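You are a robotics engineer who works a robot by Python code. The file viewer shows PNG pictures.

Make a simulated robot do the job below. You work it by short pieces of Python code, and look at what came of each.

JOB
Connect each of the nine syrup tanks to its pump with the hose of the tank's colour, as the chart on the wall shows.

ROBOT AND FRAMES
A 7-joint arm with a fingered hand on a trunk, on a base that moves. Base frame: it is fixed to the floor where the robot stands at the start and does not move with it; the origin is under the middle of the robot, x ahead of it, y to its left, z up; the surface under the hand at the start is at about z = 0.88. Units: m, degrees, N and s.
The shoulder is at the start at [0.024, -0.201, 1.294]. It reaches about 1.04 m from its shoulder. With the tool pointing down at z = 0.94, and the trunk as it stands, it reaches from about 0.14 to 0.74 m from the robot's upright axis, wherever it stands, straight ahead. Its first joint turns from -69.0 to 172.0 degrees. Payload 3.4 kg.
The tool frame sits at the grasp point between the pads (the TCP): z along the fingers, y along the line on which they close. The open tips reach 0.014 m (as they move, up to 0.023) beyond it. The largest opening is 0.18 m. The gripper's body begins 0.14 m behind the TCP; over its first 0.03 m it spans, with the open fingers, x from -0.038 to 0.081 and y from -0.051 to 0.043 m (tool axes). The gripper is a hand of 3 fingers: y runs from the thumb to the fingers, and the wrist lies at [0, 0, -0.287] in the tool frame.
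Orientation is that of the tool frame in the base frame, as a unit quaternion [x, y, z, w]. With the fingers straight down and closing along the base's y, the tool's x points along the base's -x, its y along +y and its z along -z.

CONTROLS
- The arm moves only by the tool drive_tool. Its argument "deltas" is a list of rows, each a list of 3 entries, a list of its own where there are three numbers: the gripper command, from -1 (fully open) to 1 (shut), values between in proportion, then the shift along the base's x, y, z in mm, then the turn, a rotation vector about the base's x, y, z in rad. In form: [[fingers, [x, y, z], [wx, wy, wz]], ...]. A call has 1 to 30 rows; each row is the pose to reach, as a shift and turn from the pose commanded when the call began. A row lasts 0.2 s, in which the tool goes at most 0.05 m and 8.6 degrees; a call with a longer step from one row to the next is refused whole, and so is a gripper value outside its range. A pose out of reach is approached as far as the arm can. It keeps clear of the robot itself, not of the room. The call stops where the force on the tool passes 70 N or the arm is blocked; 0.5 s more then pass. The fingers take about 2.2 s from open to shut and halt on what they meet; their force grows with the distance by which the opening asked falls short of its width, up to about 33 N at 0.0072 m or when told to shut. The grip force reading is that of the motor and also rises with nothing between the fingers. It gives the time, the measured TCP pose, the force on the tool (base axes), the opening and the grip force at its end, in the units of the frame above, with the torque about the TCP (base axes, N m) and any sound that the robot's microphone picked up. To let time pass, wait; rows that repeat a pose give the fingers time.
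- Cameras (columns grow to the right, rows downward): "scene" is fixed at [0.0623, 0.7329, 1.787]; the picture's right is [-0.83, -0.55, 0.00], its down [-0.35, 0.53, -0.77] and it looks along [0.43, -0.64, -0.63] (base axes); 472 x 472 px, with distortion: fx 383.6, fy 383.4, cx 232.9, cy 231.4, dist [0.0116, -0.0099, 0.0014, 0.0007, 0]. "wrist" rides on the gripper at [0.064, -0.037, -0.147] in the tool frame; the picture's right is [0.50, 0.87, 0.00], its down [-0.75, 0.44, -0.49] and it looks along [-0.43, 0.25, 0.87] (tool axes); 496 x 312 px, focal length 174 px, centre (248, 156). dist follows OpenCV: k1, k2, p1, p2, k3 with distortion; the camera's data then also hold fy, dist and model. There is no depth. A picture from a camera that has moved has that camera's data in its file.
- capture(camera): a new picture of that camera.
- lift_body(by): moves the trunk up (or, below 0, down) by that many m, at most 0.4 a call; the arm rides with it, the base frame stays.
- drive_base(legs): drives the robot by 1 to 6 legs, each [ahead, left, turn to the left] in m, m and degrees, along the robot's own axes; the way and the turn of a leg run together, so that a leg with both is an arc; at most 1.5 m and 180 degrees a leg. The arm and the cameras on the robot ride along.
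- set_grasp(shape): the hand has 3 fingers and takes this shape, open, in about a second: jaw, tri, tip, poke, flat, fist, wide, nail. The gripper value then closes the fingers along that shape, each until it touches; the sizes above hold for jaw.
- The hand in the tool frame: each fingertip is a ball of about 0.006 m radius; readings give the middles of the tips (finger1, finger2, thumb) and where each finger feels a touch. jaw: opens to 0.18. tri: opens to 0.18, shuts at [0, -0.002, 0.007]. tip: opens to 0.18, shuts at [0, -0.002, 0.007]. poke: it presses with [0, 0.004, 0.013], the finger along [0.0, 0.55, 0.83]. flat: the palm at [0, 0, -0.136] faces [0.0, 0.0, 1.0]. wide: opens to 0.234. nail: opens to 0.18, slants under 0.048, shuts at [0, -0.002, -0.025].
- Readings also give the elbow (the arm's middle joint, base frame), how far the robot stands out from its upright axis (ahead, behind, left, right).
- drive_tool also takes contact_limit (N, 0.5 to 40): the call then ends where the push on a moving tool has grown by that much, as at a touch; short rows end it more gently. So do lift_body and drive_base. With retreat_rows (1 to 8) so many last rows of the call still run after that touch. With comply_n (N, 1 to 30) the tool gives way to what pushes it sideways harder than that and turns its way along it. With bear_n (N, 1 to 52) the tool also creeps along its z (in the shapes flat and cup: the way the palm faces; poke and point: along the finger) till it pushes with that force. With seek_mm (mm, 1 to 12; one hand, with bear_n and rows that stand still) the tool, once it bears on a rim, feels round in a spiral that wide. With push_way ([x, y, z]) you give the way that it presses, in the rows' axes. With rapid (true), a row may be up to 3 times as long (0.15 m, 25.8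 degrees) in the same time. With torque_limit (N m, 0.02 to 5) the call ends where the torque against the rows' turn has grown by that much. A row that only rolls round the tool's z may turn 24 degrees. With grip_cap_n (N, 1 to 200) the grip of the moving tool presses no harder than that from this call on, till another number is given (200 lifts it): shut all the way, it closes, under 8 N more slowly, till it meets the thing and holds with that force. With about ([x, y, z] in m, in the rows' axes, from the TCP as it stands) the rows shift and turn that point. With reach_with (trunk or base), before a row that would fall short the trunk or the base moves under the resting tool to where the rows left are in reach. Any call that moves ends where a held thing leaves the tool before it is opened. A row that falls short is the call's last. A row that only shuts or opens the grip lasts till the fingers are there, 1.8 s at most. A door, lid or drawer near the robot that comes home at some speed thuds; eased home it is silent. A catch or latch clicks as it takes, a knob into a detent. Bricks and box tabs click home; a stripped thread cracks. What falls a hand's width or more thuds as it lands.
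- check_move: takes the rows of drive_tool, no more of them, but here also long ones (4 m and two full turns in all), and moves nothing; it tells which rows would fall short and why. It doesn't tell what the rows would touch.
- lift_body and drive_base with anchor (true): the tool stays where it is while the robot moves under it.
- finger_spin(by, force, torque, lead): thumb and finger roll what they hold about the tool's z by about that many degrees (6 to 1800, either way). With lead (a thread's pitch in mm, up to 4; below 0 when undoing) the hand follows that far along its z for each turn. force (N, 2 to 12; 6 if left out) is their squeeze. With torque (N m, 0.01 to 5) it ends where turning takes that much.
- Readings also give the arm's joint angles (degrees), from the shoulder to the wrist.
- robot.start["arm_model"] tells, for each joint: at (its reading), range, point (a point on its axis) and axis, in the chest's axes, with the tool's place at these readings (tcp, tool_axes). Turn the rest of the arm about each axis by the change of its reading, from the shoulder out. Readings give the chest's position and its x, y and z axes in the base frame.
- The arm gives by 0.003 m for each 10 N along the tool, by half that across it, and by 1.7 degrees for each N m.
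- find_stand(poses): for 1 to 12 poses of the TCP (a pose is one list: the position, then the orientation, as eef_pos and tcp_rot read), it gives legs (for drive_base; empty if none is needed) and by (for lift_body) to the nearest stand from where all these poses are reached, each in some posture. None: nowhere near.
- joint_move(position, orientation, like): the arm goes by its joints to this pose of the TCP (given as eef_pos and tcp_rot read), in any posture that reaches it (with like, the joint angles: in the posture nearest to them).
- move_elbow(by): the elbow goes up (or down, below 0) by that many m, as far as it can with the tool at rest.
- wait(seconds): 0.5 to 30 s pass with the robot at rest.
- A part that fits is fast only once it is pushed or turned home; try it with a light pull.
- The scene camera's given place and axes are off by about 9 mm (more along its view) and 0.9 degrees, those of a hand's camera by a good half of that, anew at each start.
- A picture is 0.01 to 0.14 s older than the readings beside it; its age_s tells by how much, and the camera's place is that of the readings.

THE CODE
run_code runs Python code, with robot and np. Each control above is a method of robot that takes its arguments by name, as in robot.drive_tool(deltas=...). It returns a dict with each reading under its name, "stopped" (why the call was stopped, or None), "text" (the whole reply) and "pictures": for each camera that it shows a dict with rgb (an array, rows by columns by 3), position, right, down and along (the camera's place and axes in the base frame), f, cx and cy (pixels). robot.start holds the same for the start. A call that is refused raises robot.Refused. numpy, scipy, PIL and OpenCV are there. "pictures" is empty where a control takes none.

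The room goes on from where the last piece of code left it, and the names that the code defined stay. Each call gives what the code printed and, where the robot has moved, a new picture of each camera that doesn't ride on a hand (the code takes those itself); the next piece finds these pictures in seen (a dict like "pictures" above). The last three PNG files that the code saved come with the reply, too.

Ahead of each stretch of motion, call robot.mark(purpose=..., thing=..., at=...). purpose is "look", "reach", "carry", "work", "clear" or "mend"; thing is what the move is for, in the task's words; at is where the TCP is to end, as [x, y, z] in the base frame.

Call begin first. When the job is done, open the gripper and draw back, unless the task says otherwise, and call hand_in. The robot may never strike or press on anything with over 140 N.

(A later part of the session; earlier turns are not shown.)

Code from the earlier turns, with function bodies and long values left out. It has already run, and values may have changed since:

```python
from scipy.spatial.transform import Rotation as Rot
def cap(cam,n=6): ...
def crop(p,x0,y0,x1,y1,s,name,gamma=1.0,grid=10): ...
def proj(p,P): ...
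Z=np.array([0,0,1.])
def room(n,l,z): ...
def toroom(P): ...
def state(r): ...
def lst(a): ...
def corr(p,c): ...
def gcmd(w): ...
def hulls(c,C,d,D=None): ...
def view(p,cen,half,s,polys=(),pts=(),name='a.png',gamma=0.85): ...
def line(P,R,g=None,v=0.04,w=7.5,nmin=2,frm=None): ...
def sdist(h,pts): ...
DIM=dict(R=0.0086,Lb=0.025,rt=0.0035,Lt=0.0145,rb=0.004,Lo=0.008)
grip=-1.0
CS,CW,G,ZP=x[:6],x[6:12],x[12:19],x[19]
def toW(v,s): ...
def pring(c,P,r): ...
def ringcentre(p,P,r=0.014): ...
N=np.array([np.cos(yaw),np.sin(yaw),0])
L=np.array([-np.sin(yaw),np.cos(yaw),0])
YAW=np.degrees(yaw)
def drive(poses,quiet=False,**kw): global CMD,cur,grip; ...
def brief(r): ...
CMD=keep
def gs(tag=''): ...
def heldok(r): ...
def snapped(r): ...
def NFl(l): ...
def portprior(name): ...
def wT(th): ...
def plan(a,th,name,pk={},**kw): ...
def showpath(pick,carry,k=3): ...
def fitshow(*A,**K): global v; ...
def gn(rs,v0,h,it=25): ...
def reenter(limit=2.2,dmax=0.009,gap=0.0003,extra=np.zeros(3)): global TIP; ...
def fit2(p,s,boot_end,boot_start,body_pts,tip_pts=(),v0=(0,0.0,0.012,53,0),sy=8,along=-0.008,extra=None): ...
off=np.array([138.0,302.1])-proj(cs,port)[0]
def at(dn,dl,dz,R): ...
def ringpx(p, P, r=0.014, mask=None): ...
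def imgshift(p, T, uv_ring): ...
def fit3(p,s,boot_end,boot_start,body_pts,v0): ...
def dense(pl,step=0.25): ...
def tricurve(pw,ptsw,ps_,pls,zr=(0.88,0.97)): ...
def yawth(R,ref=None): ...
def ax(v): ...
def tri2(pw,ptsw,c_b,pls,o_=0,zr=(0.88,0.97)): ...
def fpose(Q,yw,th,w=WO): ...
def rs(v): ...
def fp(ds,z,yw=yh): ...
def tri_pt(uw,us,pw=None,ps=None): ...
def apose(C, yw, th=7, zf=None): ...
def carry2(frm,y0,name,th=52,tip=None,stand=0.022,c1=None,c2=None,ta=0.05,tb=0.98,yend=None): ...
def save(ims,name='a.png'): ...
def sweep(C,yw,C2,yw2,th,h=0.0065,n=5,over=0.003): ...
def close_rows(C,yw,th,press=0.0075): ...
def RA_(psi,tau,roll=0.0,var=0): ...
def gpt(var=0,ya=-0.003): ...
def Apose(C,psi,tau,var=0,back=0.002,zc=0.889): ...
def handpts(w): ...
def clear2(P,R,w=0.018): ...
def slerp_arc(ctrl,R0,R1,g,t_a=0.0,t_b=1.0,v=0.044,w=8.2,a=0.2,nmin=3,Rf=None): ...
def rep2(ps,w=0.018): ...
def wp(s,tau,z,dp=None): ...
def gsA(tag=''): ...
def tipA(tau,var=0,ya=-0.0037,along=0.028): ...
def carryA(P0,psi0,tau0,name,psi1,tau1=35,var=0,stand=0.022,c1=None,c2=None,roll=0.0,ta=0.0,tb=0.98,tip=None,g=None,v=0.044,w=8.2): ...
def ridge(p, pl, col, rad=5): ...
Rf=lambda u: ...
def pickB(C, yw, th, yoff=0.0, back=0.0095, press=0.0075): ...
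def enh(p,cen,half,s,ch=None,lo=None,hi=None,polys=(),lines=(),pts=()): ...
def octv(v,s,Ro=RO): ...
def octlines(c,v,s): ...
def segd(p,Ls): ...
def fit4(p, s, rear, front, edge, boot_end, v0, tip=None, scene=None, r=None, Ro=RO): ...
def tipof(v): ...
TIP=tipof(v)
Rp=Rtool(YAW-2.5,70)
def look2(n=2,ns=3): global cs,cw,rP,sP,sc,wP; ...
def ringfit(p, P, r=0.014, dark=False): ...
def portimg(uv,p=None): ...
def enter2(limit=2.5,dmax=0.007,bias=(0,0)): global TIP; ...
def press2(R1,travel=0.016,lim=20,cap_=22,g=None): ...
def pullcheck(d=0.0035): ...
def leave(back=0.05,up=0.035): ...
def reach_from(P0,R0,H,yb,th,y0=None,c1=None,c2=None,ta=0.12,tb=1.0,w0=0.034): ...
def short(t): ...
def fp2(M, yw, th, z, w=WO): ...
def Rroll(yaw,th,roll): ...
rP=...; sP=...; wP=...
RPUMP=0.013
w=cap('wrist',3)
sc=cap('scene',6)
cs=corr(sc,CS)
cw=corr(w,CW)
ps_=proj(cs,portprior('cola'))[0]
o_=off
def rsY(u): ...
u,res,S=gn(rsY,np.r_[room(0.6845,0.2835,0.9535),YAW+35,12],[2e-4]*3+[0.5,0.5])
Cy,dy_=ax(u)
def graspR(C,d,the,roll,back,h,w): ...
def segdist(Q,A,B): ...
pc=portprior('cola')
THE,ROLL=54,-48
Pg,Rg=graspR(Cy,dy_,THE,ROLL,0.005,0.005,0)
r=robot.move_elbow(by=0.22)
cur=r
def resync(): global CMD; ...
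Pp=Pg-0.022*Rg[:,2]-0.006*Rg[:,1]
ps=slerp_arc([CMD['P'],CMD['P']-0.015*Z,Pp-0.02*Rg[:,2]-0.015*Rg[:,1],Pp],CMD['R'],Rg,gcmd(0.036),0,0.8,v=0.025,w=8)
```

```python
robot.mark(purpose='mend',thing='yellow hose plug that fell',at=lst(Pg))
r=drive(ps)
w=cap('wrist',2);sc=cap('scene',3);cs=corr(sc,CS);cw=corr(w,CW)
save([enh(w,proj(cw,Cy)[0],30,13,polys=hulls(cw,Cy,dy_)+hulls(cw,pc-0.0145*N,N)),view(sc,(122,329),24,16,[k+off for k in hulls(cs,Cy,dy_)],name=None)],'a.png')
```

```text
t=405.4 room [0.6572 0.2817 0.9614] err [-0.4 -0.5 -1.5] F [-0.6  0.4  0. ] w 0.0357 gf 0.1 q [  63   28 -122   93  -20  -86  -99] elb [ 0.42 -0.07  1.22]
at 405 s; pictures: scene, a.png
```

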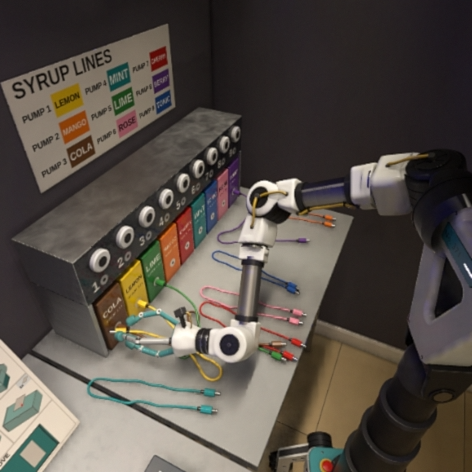

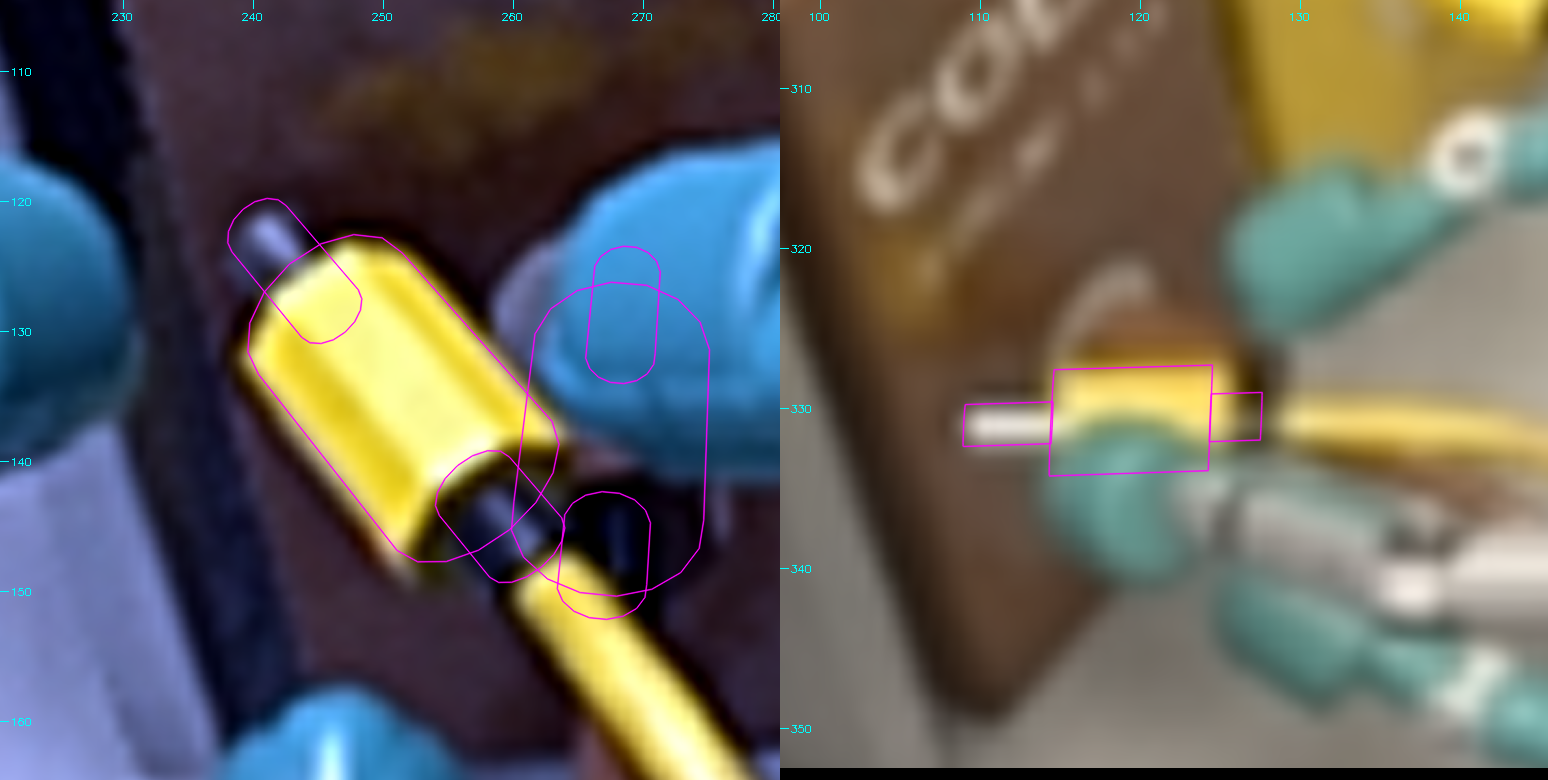

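```python
Pg,Rg=graspR(Cy,dy_,THE,ROLL,0.0065,0.0045,0);g0=gcmd(0.031);g1=gcmd(0.0125)
P0=CMD['P'].copy();ps=[(P0+(Pg-P0)*t,Rg,g0) for t in(0.2,0.55,0.88,1.0)]+[(Pg,Rg,g1),(Pg,Rg,g1)]
port=portprior(1);Pe,Re=graspR(port-(0.024+0.0259)*N,N,58,-40,0.005,0.0045,0)
car=slerp_arc([Pg,Pg+room(-0.05,-0.02,0.03),Pe+room(-0.035,0,-0.05),Pe],Rg,Re,g1,0.1,0.95,v=0.03,w=6);rep2([ps[-1]]+car,0.014)
r=drive(ps,grip_cap_n=8);gs('closed');t=np.array(r['fingertips'])*1e3
if heldok(r) and t[:2,1].mean()-t[2,1]>18.5:
    robot.mark(purpose='carry',thing='yellow hose plug to pump 1',at=lst(Pe))
    r=drive(car);gs('carried')
v=np.r_[Re.T@(port-0.0499*N-Pe),58,0,0]
def look3(n=2,ns=2,rr=None):
    global wP,sP,rP,sc,cs,cw
    rr=rr or (0.014 if port[2]<1 else RPUMP)
    wP=cap('wrist',n);sP=state(cur);rP=cur;sc=cap('scene',ns);cs=corr(sc,CS);cw=corr(wP,CW)
    cT=proj(cs,port-0.02*N)[0]
    save([enh(wP,(245,139),22,19),enh(sc,cT,17,24)],'a.png')
    save([view(wP,(238,128),54,7,[pring(cw,port,0.0042),pring(cw,port,rr)],name=None,gamma=0.6),crop(wP,150,40,420,300,2.9,None,0.7,grid=0)],'p.png')
look3()
```

```text
rows 10 clear face/head/table/wall [0.015 0.029 0.023 0.831] | every row is in reach
t=408.0 room [0.6768 0.2807 0.9529] err [-0.4  0.2 -1.2] F [-0.   0.5  0.3] w 0.0194 gf 8.3 q [  63   28 -122   89  -20  -83  -98] elb [ 0.42 -0.06  1.22]  
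      touch [[0.0086, 0.0055, 0.0054], [-0.0064, 0.0056, 0.006], [0.0006, -0.0085, 0.008]] tips [[0.0135, 0.0066, 0.0059], [-0.0103, 0.0061, 0.0062], [-0.0004, -0.0122, 0.0053]]
   closed F y 6.3 halfx 11.9  T y -12.2  dy 18.6 dz -0.8 gf 8.3 touch [True, True, True]  W [0.9571 0.94   0.9592]
t=410.6 room [0.6505 0.267  1.1247] err [ 0.3 -1.6 -0.2] F [ 0.1  0.4 -0.2] w 0.0181 gf 7.9 q [  84   19 -113  105   29 -115  -93] elb [0.46 0.02 1.34]  
      touch [[0.0088, 0.0064, 0.0061], [-0.0064, 0.0047, 0.0055], [0.0009, -0.0073, 0.0075]] tips [[0.013, 0.0079, 0.006], [-0.0103, 0.0061, 0.0062], [-0.0002, -0.0113, 0.0048]]
   carried F y 7.0 halfx 11.7  T y -11.3  dy 18.3 dz -1.3 gf 7.9 touch [True, True, True]  W [1.1255 1.1116 1.1299]
at 411 s; pictures: scene, a.png, p.png
```

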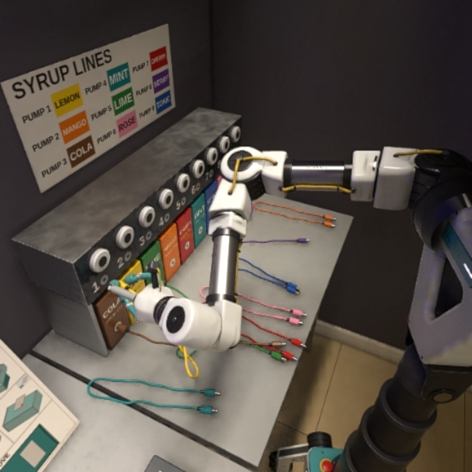

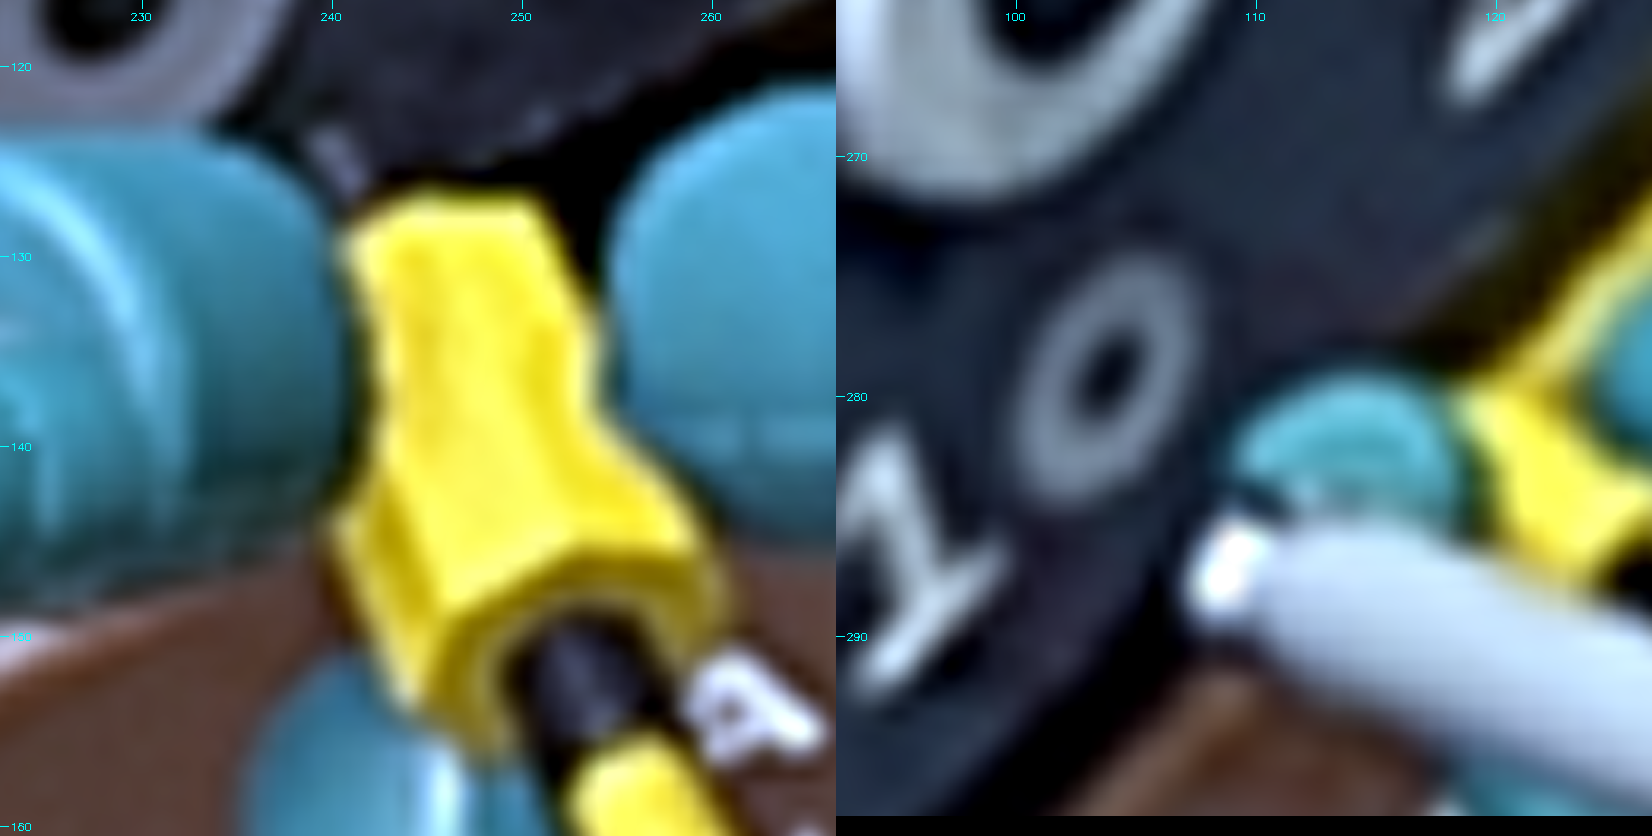

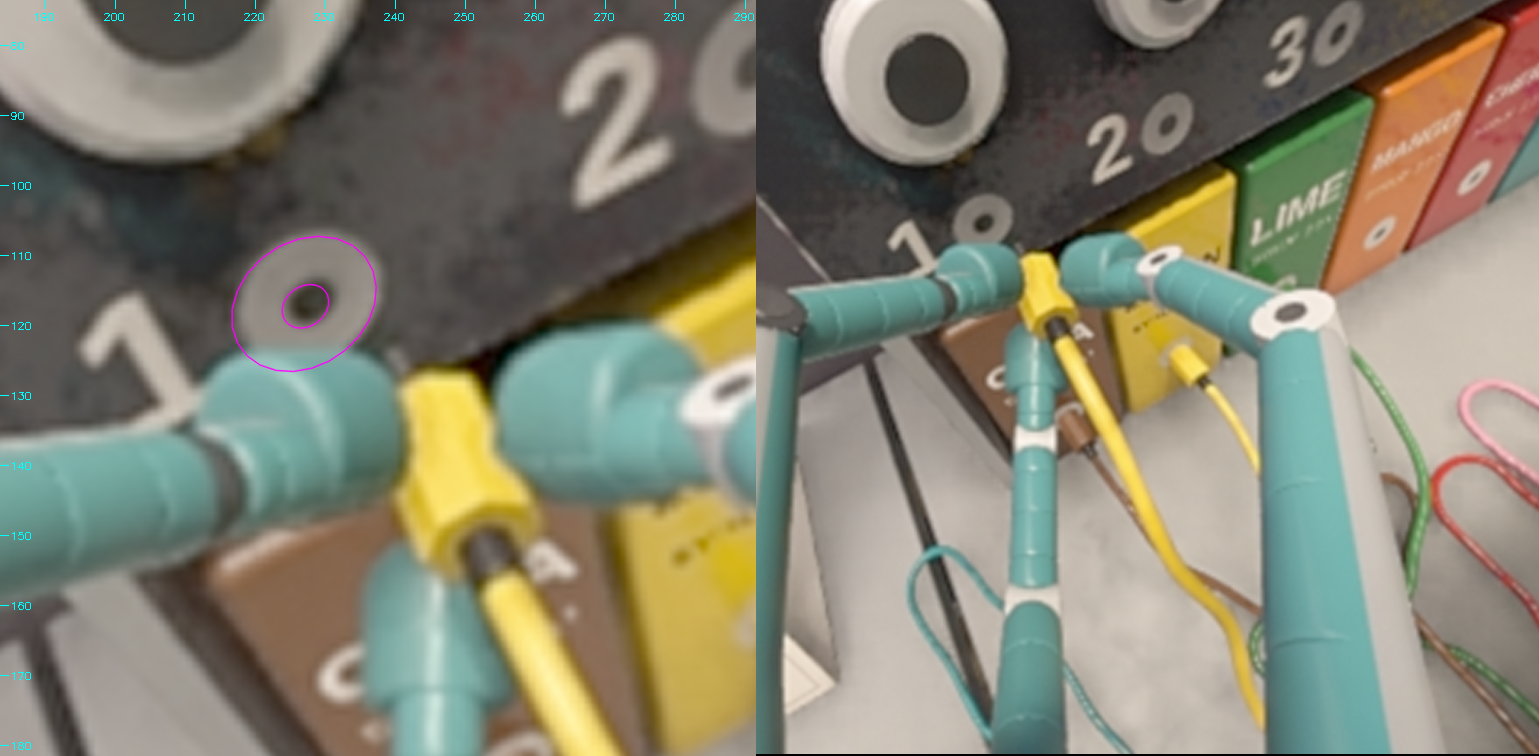

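```python
st=robot.start;pw=st['pictures']['wrist'];R_=Rot.from_quat(st['tcp_rot']).as_matrix()
Bm=np.stack([pw['right'],pw['down'],pw['along']],1);U_,_,Vt=np.linalg.svd(Bm);MR=R_.T@(U_@Vt);MP=R_.T@(np.array(pw['position'])-np.array(st['eef_pos']));print(MP,MR.round(3).T)
def spic(p):
    B=np.stack([p['right'],p['down'],p['along']],1);U,_,Vt=np.linalg.svd(B);R=(U@Vt)@MR.T;return dict(P=p['position']-R@MP,R=R)
s1=spic(wP);print(toroom(s1['P']-sP['P'])*1e3,np.degrees(Rot.from_matrix(s1['R']@sP['R'].T).as_rotvec()).round(2))
def showfit():
    C_,d_=toW(v,sP);rr=0.014 if port[2]<1 else RPUMP
    save([enh(wP,(244,136),25,17,lines=octlines(cw,v,sP),polys=hulls(cw,C_,d_)[1:]+[pring(cw,port,rr),pring(cw,port,0.0042)]),enh(sc,proj(cs,port-0.02*N)[0],17,24,polys=[h+o_ for h in hulls(cs,C_,d_)]+[pring(cs,port,rr)+o_])],'b.png')
sP=s1;uv=ringfit(wP,port,RPUMP,dark=True);print(ringcentre(wP,port,RPUMP));pi=portimg(uv);print(toroom(pi-port)*1e3);port=pi
o_=np.array([103.7,279.2])-proj(cs,port)[0];print(o_)
v=fit4(wP,sP,{0:(253,145.3),1:(259.3,146),-1:(246,148.8),-2:(244.8,154)},{0:(244.7,126.6),1:(250.7,127)},[(240.9,128.9),(240.2,144.5),(243.3,152.5),(253.7,133.5)],(256.3,157),(0.001,-0.002,0.010,56,3))
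showfit()
```

```text
[ 0.0624 -0.0366 -0.1477] [[ 0.5    0.866  0.002]
 [-0.754  0.436 -0.492]
 [-0.427  0.245  0.871]]
[ 0.8475 -2.0747  0.984 ] [-0.03  0.06  0.15]
ring px [227.81 116.51] shift [ 0.65 -0.79] n 66 rms 0.45
(array([227.9114, 116.1985]), array([ 0.7509, -1.1002]), np.float64(-0.1356469620628334), 1.0, np.float64(0.46867680523936955))
[ 0.     -1.082   0.5777]
[0.0033 0.6046]
v [ 0.0007  0.0006  0.0056 59.6925 11.0524 35.8815] sd [0.5 0.3 1.3 1.2 1.1 2. ] 
res [-0.2  0.7 -0.6 -0.7  1.3  0.3 -1.3 -1.1 -0.2  0.6 -0.7  0.5  0.   1.   1.1 -0.5 -1.1  1.1 -0.  -1.2  0.4  0.3]
along [-1.2 -4.6  4.8] above [-6.5 -5.  10.7] side [ 11.5 -11.6  -3.1] tip px [240.9 123.6] dir [ 0.983 -0.16   0.095] tip rel [-25.8  -6.5   4. ]
at 411 s; pictures: b.png
```

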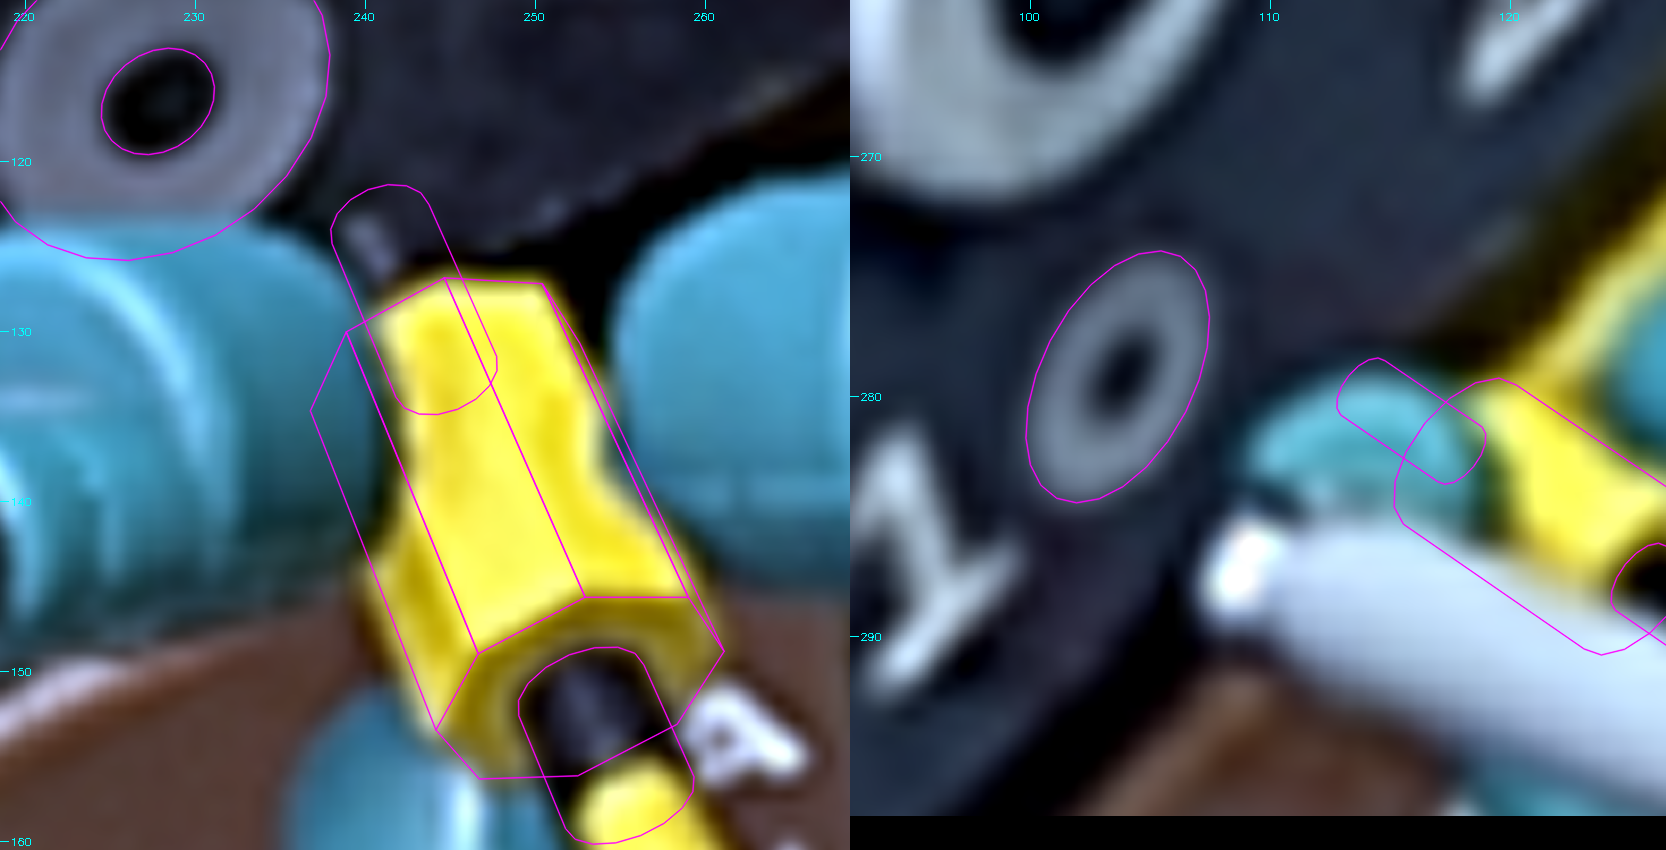

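```python
MP=np.array([0.064,-0.037,-0.147])
def fixpic(p,s):
    s1=spic(p);sa=dict(s);sa['P']=0.6*s['P']+0.4*s1['P'];sa['R']=Rot.from_matrix([s['R'],s1['R']]).mean().as_matrix()
    q=dict(p);q['position']=sa['P']+sa['R']@MP;q['right'],q['down'],q['along']=(sa['R']@MR).T;return q,sa
def approach(stand,frac=0.8,extra=None,dest=None):
    # relative move from the last picture's state: tip to 'stand' before the port, plug turned toward N
    global TIP,Rp,T0
    C,d=toW(v,sP);TIP=tipof(v);T=C+0.0259*d;axs=np.cross(d,N if dest is None else dest);rv=axs/np.linalg.norm(axs)*np.arcsin(np.linalg.norm(axs))*frac
    dR=Rot.from_rotvec(rv).as_matrix()
    if extra is not None: dR=extra@dR
    Rp=dR@CMD['R'];T0=CMD['P']+CMD['R']@TIP+(port-T);return T0-stand*N-Rp@TIP,Rp     # T0: the commanded tip place that puts the real tip on the port
def look3(n=2,ns=2):
    global wP,sP,rP,sc,cs,cw
    rr=0.014 if port[2]<1 else RPUMP
    wP,sP=fixpic(cap('wrist',n),state(cur));rP=cur;sc=cap('scene',ns);cs=corr(sc,CS);cw=corr(wP,CW)
    save([view(wP,(238,128),54,7,[pring(cw,port,0.0042),pring(cw,port,rr)],name=None,gamma=0.6),crop(wP,150,40,420,300,2.9,None,0.7,grid=0)],'p.png')
    save([enh(wP,(244,137),23,19),enh(sc,proj(cs,port-0.02*N)[0],17,24)],'a.png')
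P,R=approach(0.008,0.8)
ps=line(P,R,v=0.012,w=4);rep2(ps+[(P+0.022*N,R,grip)],0.013)
robot.mark(purpose='work',thing='yellow hose plug into pump 1',at=lst(P+0.02*N))
r=drive(ps);gs('near');look3()
```

```text
rows 4 clear face/head/table/wall [-0.     0.01   0.212  0.875] | every row is in reach
t=415.1 room [0.6671 0.2711 1.1225] err [-0.3 -0.2 -0.7] F [ 0.2  0.6 -0.7] w 0.018 gf 8.1 q [  86   23 -113  108   28 -106  -99] elb [ 0.46 -0.01  1.36]  
      touch [[0.0095, 0.0061, 0.0062], [-0.0067, 0.0063, 0.0048], [0.0012, -0.0083, 0.0086]] tips [[0.0121, 0.0084, 0.0058], [-0.0102, 0.0059, 0.0059], [0.0007, -0.0117, 0.0061]]
   near F y 7.2 halfx 11.2  T y -11.7  dy 18.9 dz 0.3 gf 8.1 touch [True, True, True]  W [1.1224 1.1096 1.1272]
at 416 s; pictures: scene, p.png, a.png
```

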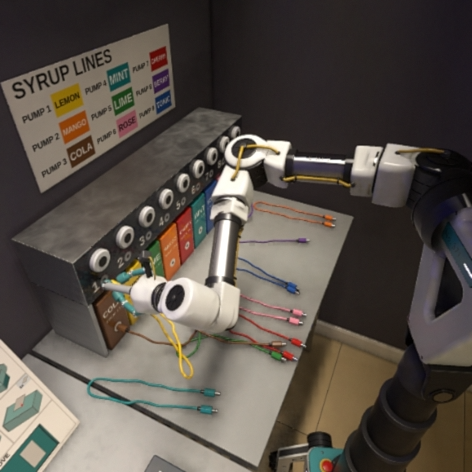

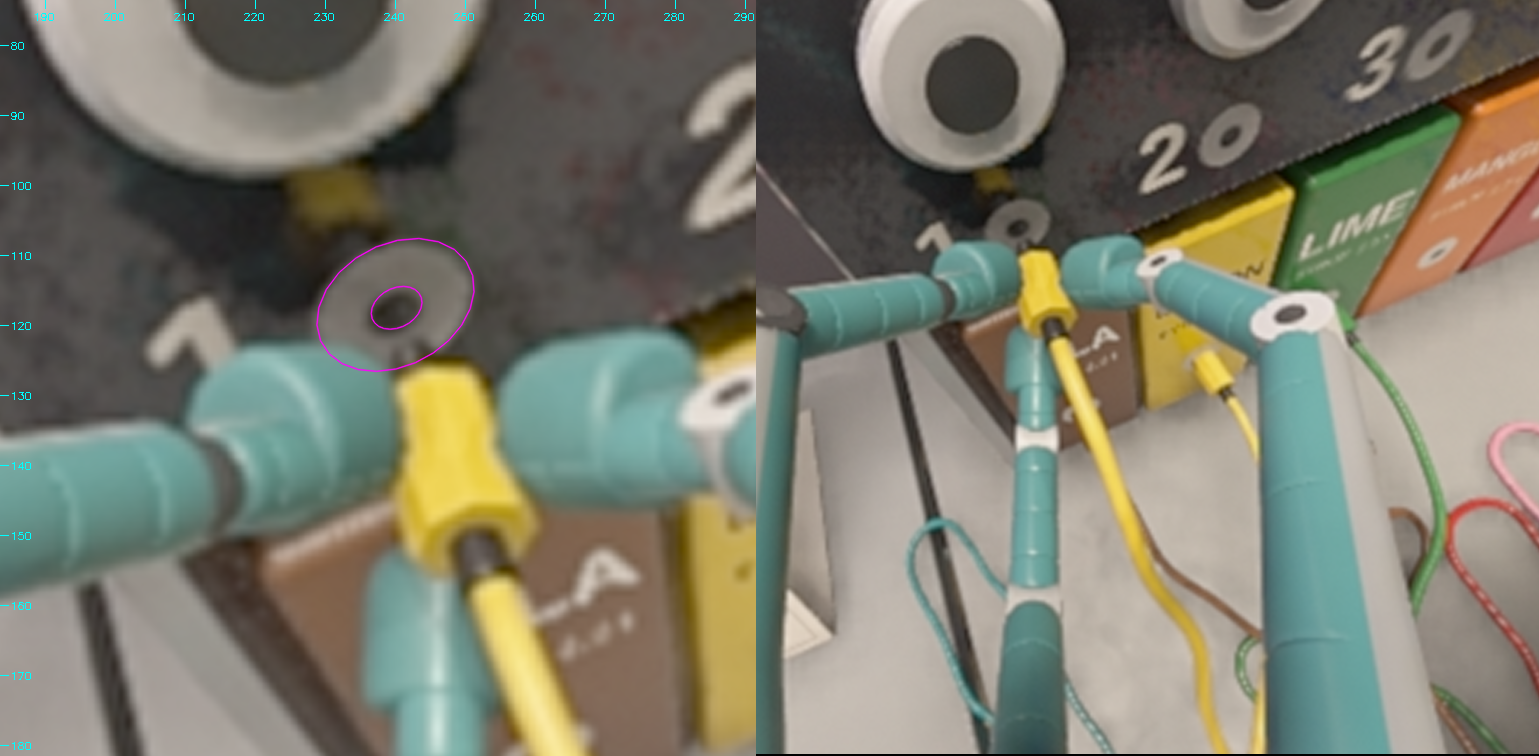

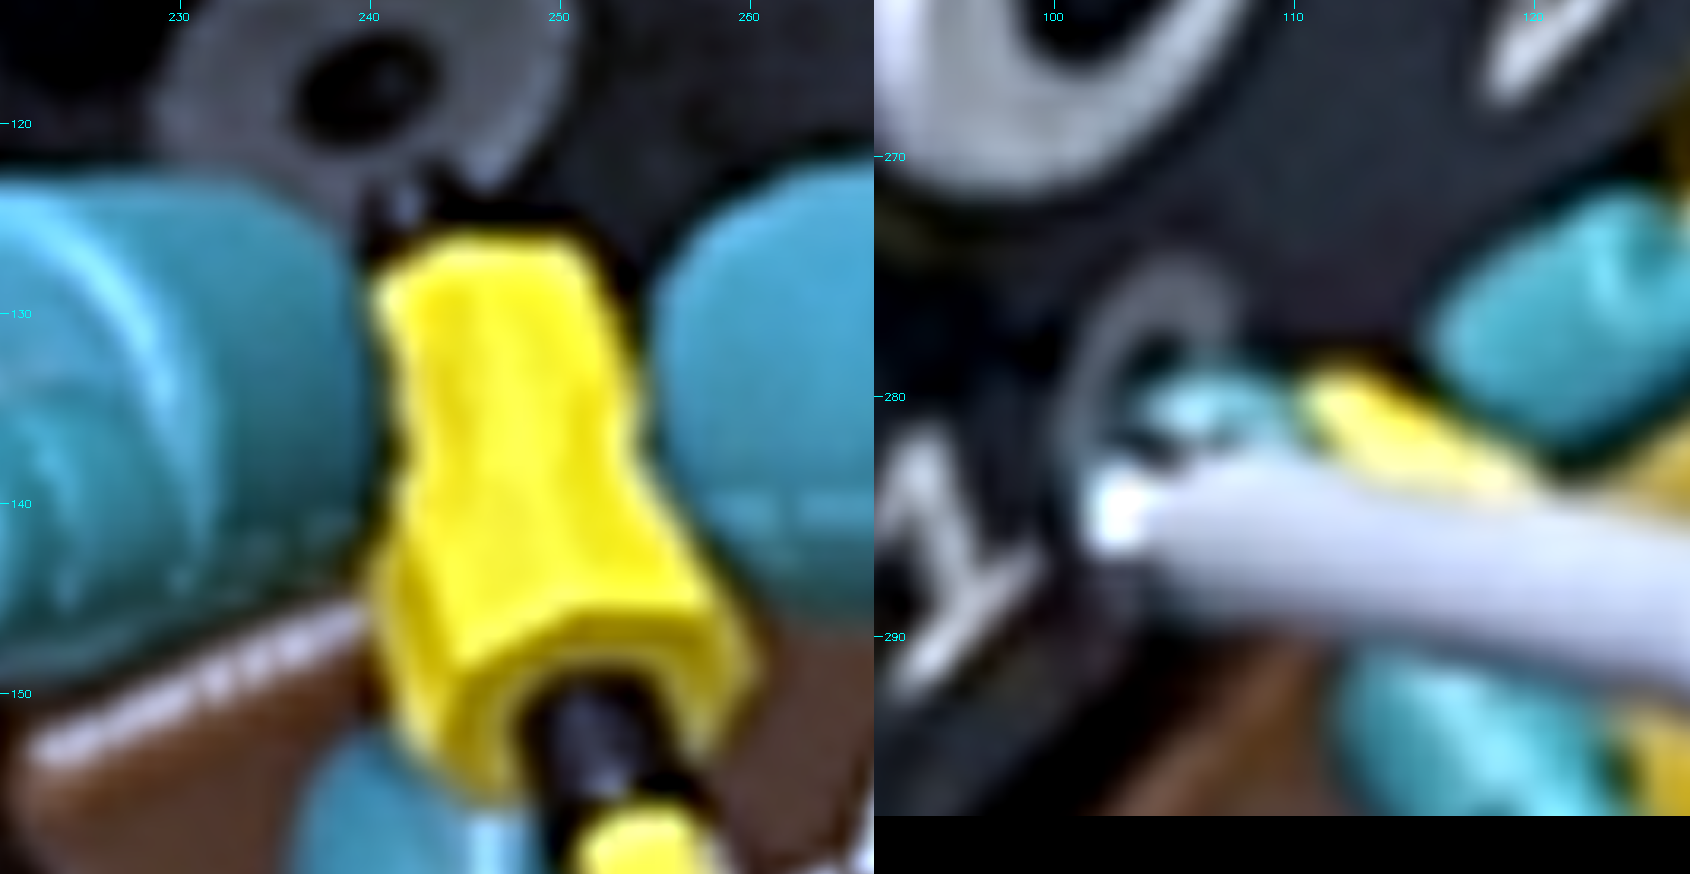

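```python
uv=ringfit(wP,port,RPUMP,dark=True);uv=0.5*(uv+np.array([239.9,118.1]));pi=portimg(uv);print(toroom(pi-port)*1e3);port=pi
v=fit4(wP,sP,{0:(251.5,145.3),1:(257.8,145.7),-1:(244.8,149),-2:(243.8,154)},{0:(244.7,125.9),1:(251,126.2)},[(240.6,128.6),(240.2,145),(242.2,152),(254,133.5)],(254.3,157.5),v,tip=(242.2,124.0))
showfit()
def enter3(limit=2.5,dmax=0.007,frac=0.0,bias=(0,0)):
    global n_pre
    P,R=approach(0.003,frac);b=room(0,*bias);C,d=toW(v,sP);gap=(port-(C+0.0259*d))@N
    ps=line(P+b,R,v=0.005,w=3) if gap>0.0035 else [(CMD['P']-0.0025*N,CMD['R'],grip),(P+b,R,grip)]
    ps+=[(P+b+(dn+0.003)*N,R,grip) for dn in np.arange(-0.001,dmax+1e-6,0.002)]
    r=drive(ps,contact_limit=limit);s=state(cur);dep=toroom(s['P']+s['R']@TIP-port)*1e3;print('in',dep.round(1));gs('entered');return dep[0]
dep=enter3(frac=0.5)
if dep>3.0: r=press2(CMD['R'],travel=0.017,lim=19)
look3(1,1)
```

```text
ring px [239.69 118.19] shift [-0.49  0.67] n 63 rms 0.56
[-0.     0.624 -0.633]
v [ 0.002   0.0001  0.0075 62.8494 12.6892 32.9903] sd [0.5 0.3 1.3 0.8 0.7 1.8] 
res [-0.4  0.4 -0.3 -0.3  0.6 -0.5 -1.5 -1.7 -0.3  2.  -1.1  2.   0.7  0.8  1.2 -0.8 -0.4  0.1 -0.3 -1.6 -1.2 -0.9  0.5  0.5]
along [-3.2 -6.9  3.5] above [-6.6 -4.4 11.2] side [  9.9 -12.2  -3.3] tip px [242.1 123.4] dir [ 0.996 -0.093 -0.001] tip rel [-7.5  0.2 -1.2]
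t=417.9 room [0.6784 0.2699 1.1232] err [-0.8  0.7 -1.1] F [-0.9  0.  -0.8] w 0.0197 gf 8.0 q [  87   25 -114  108   27 -103 -101] elb [ 0.46 -0.02  1.36] STOP stopped in row 7: the force on the tool changed by as much as was asked; th 
      touch [[0.0094, 0.0058, 0.0055], [-0.0074, 0.0061, 0.0051], [0.001, -0.008, 0.0065]] tips [[0.012, 0.0069, 0.0047], [-0.0116, 0.0055, 0.0064], [0.0007, -0.0117, 0.0061]]
in [ 3.9  0.5 -0.6]
   entered F y 6.2 halfx 11.8  T y -11.7  dy 17.9 dz 0.5 gf 8.0 touch [True, True, True]  W [1.1244 1.1094 1.1278]
t=419.7 room [0.6879 0.2711 1.1246] err [-8.3  1.9  0.3] F [-15.3  -1.   -0.5] w 0.0186 gf 22.2 q [  87   25 -114  106   27 -101 -102] elb [ 0.46 -0.03  1.36]  
      touch [[0.0094, 0.0079, 0.0043], [-0.0066, 0.0071, 0.0057], [0.0009, -0.0049, 0.0044]] tips [[0.0104, 0.0101, 0.0048], [-0.0102, 0.0072, 0.0063], [0.0002, -0.0077, 0.0036]]
pressed [13.4  1.7  0.7]
   pressed F y 8.7 halfx 10.3  T y -7.7  dy 16.4 dz -1.9 gf 22.2 touch [True, True, True]  W [1.1228 1.1107 1.1277]
at 420 s; pictures: scene, b.png, p.png, a.png
```

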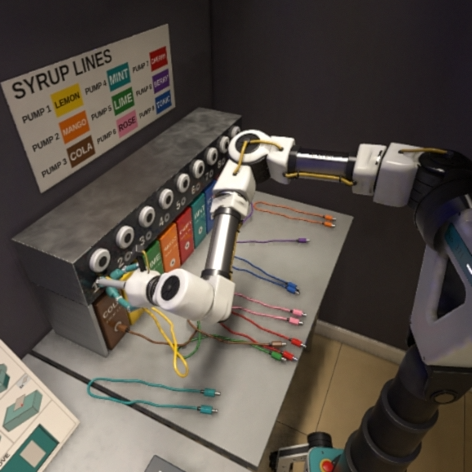

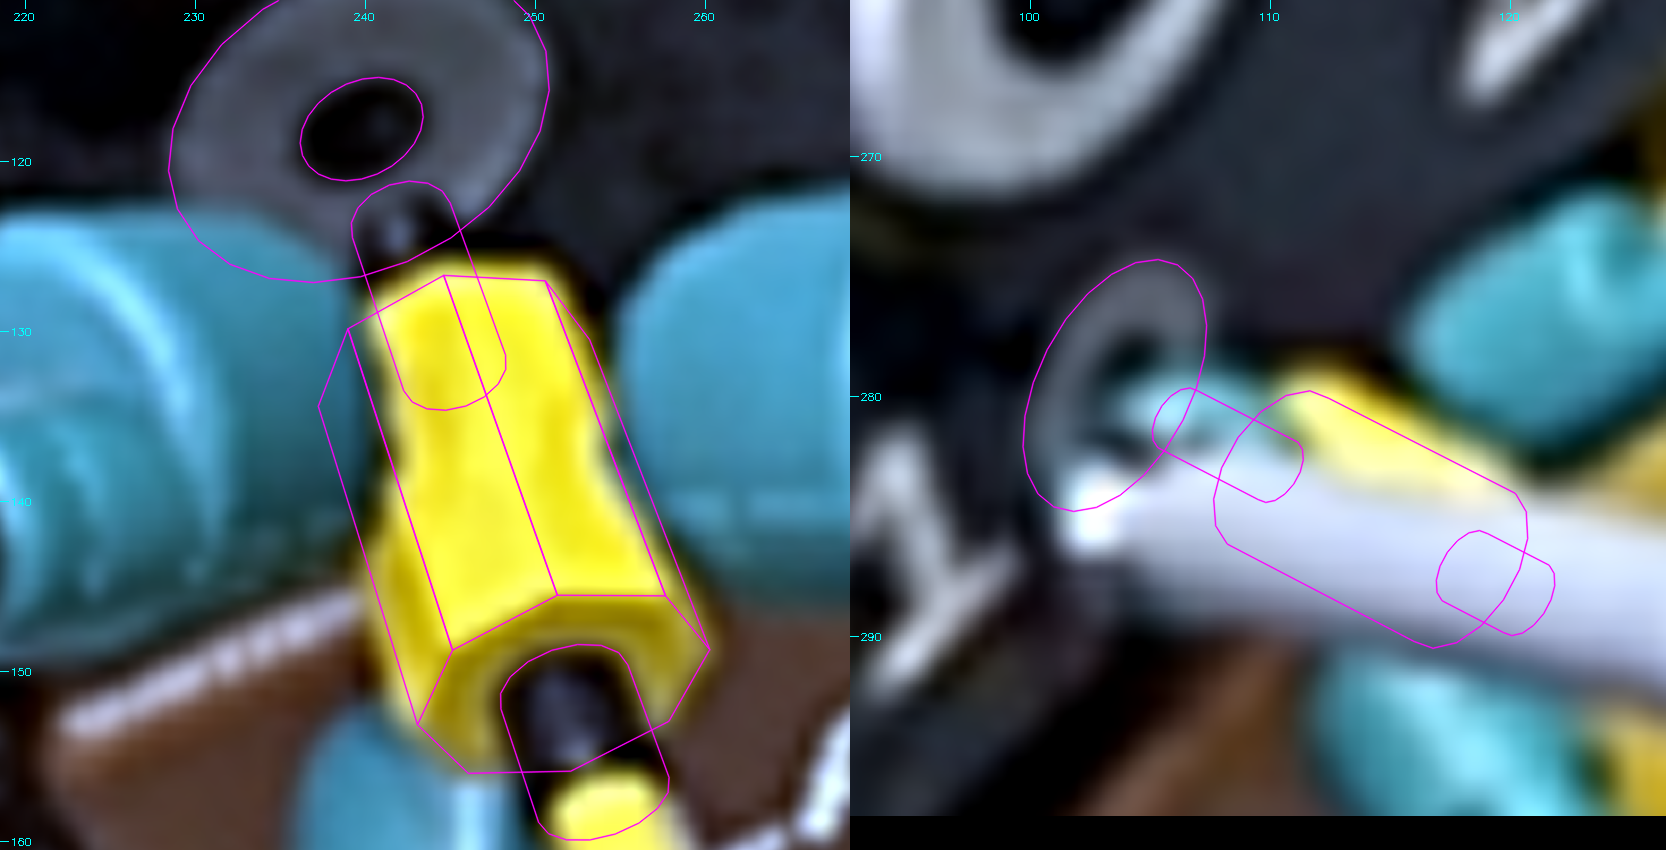

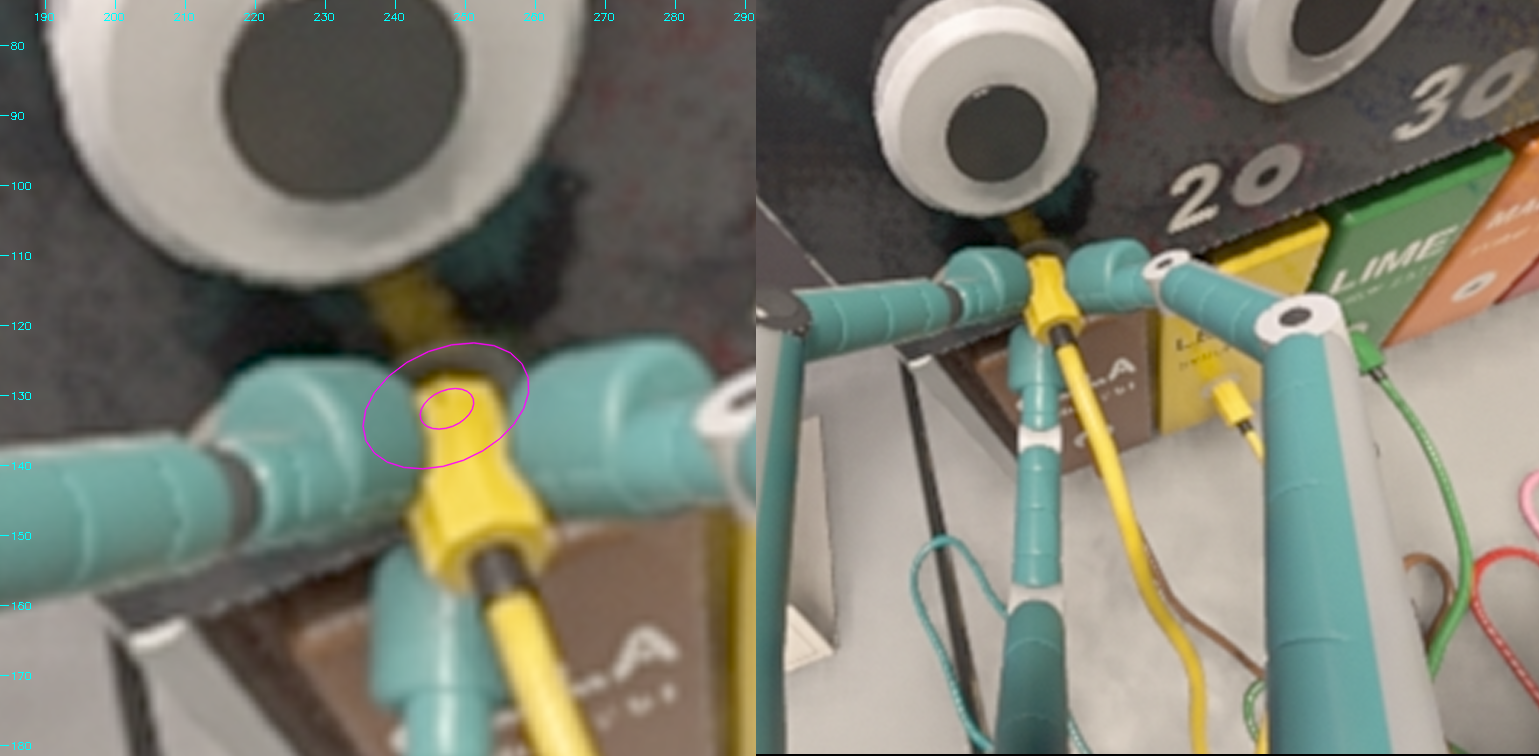

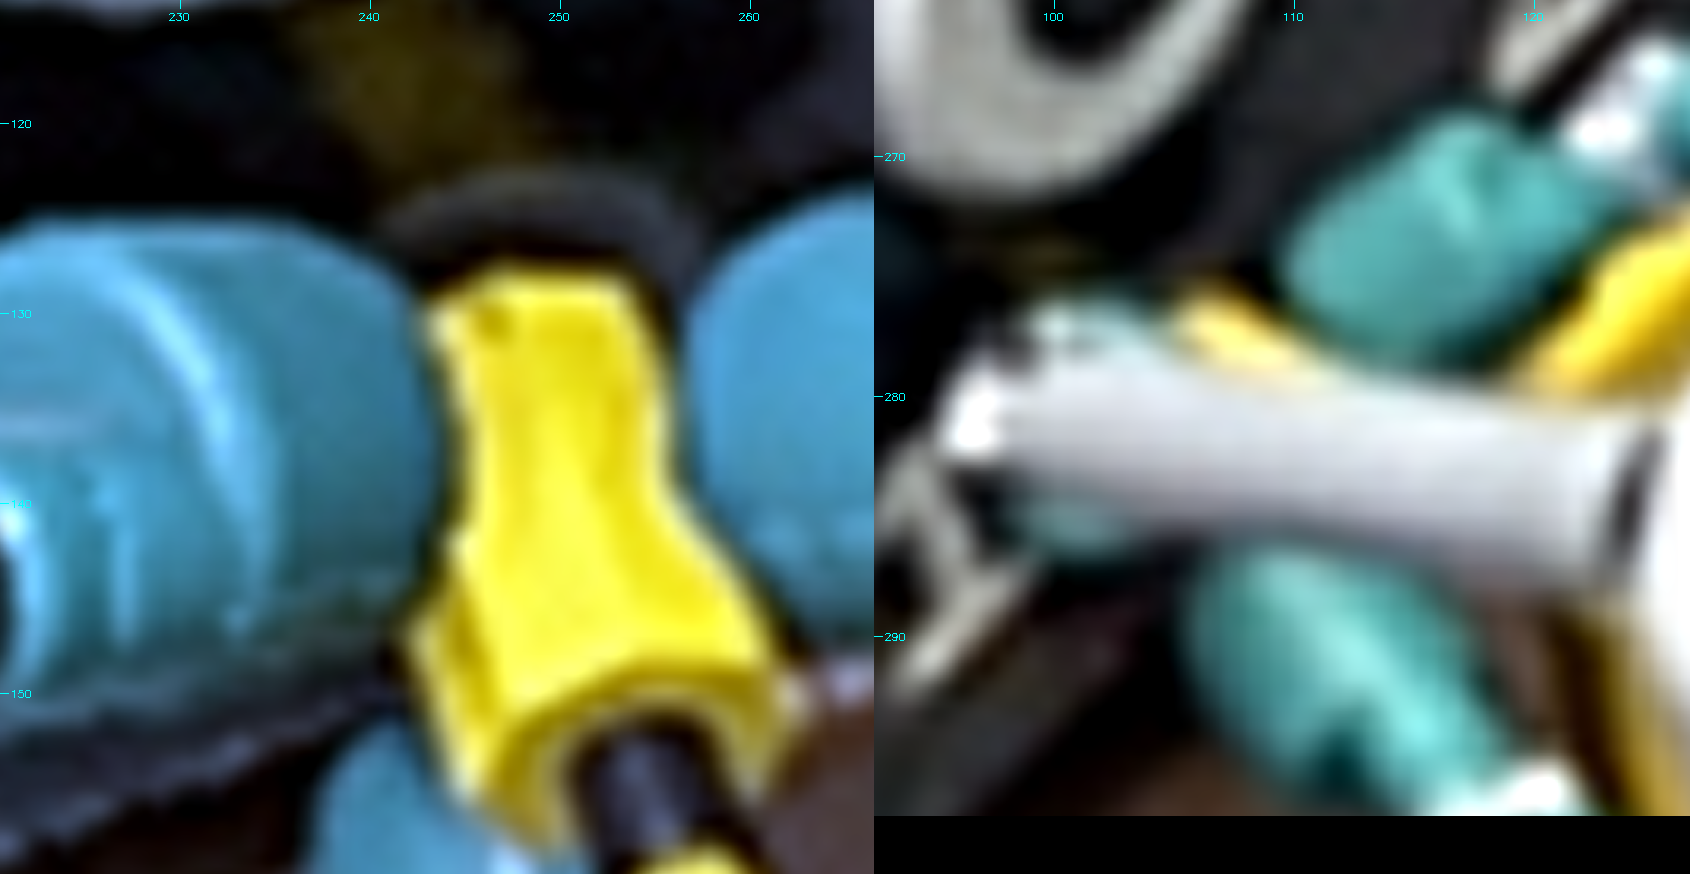

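```python
def more(d=0.007,lim=10):
    P=CMD['P'].copy();r=drive([(P+x*N,CMD['R'],grip) for x in np.linspace(0.002,d,3)],contact_limit=lim);gs('more');return r
r=more()
if snapped(r): f=pullcheck(0.002)
look3(1,1)
```

```text
t=420.9 room [0.6958 0.2696 1.1278] err [-7.3  0.3  3.5] F [-11.4  -1.2   6.5] w 0.0189 gf 21.4 q [  87   25 -114  105   27 -100 -103] elb [ 0.46 -0.02  1.36]  HEARD snap
      touch [[0.0075, 0.0128, 0.0064], None, [-0.0006, -0.002, 0.0028]] tips [[0.0101, 0.0142, 0.0048], [-0.0075, -0.0027, 0.0039], [0.0007, -0.0033, 0.0005]]
   more F y 5.8 halfx 8.8  T y -3.3  dy 9.1 dz -3.8 gf 21.4 touch [True, False, True]  W [1.1234 1.1228 1.13  ]
pull: F [-0.2 -2.   4.5] went back mm 0.9 None None
at 422 s; pictures: scene, p.png, a.png
```

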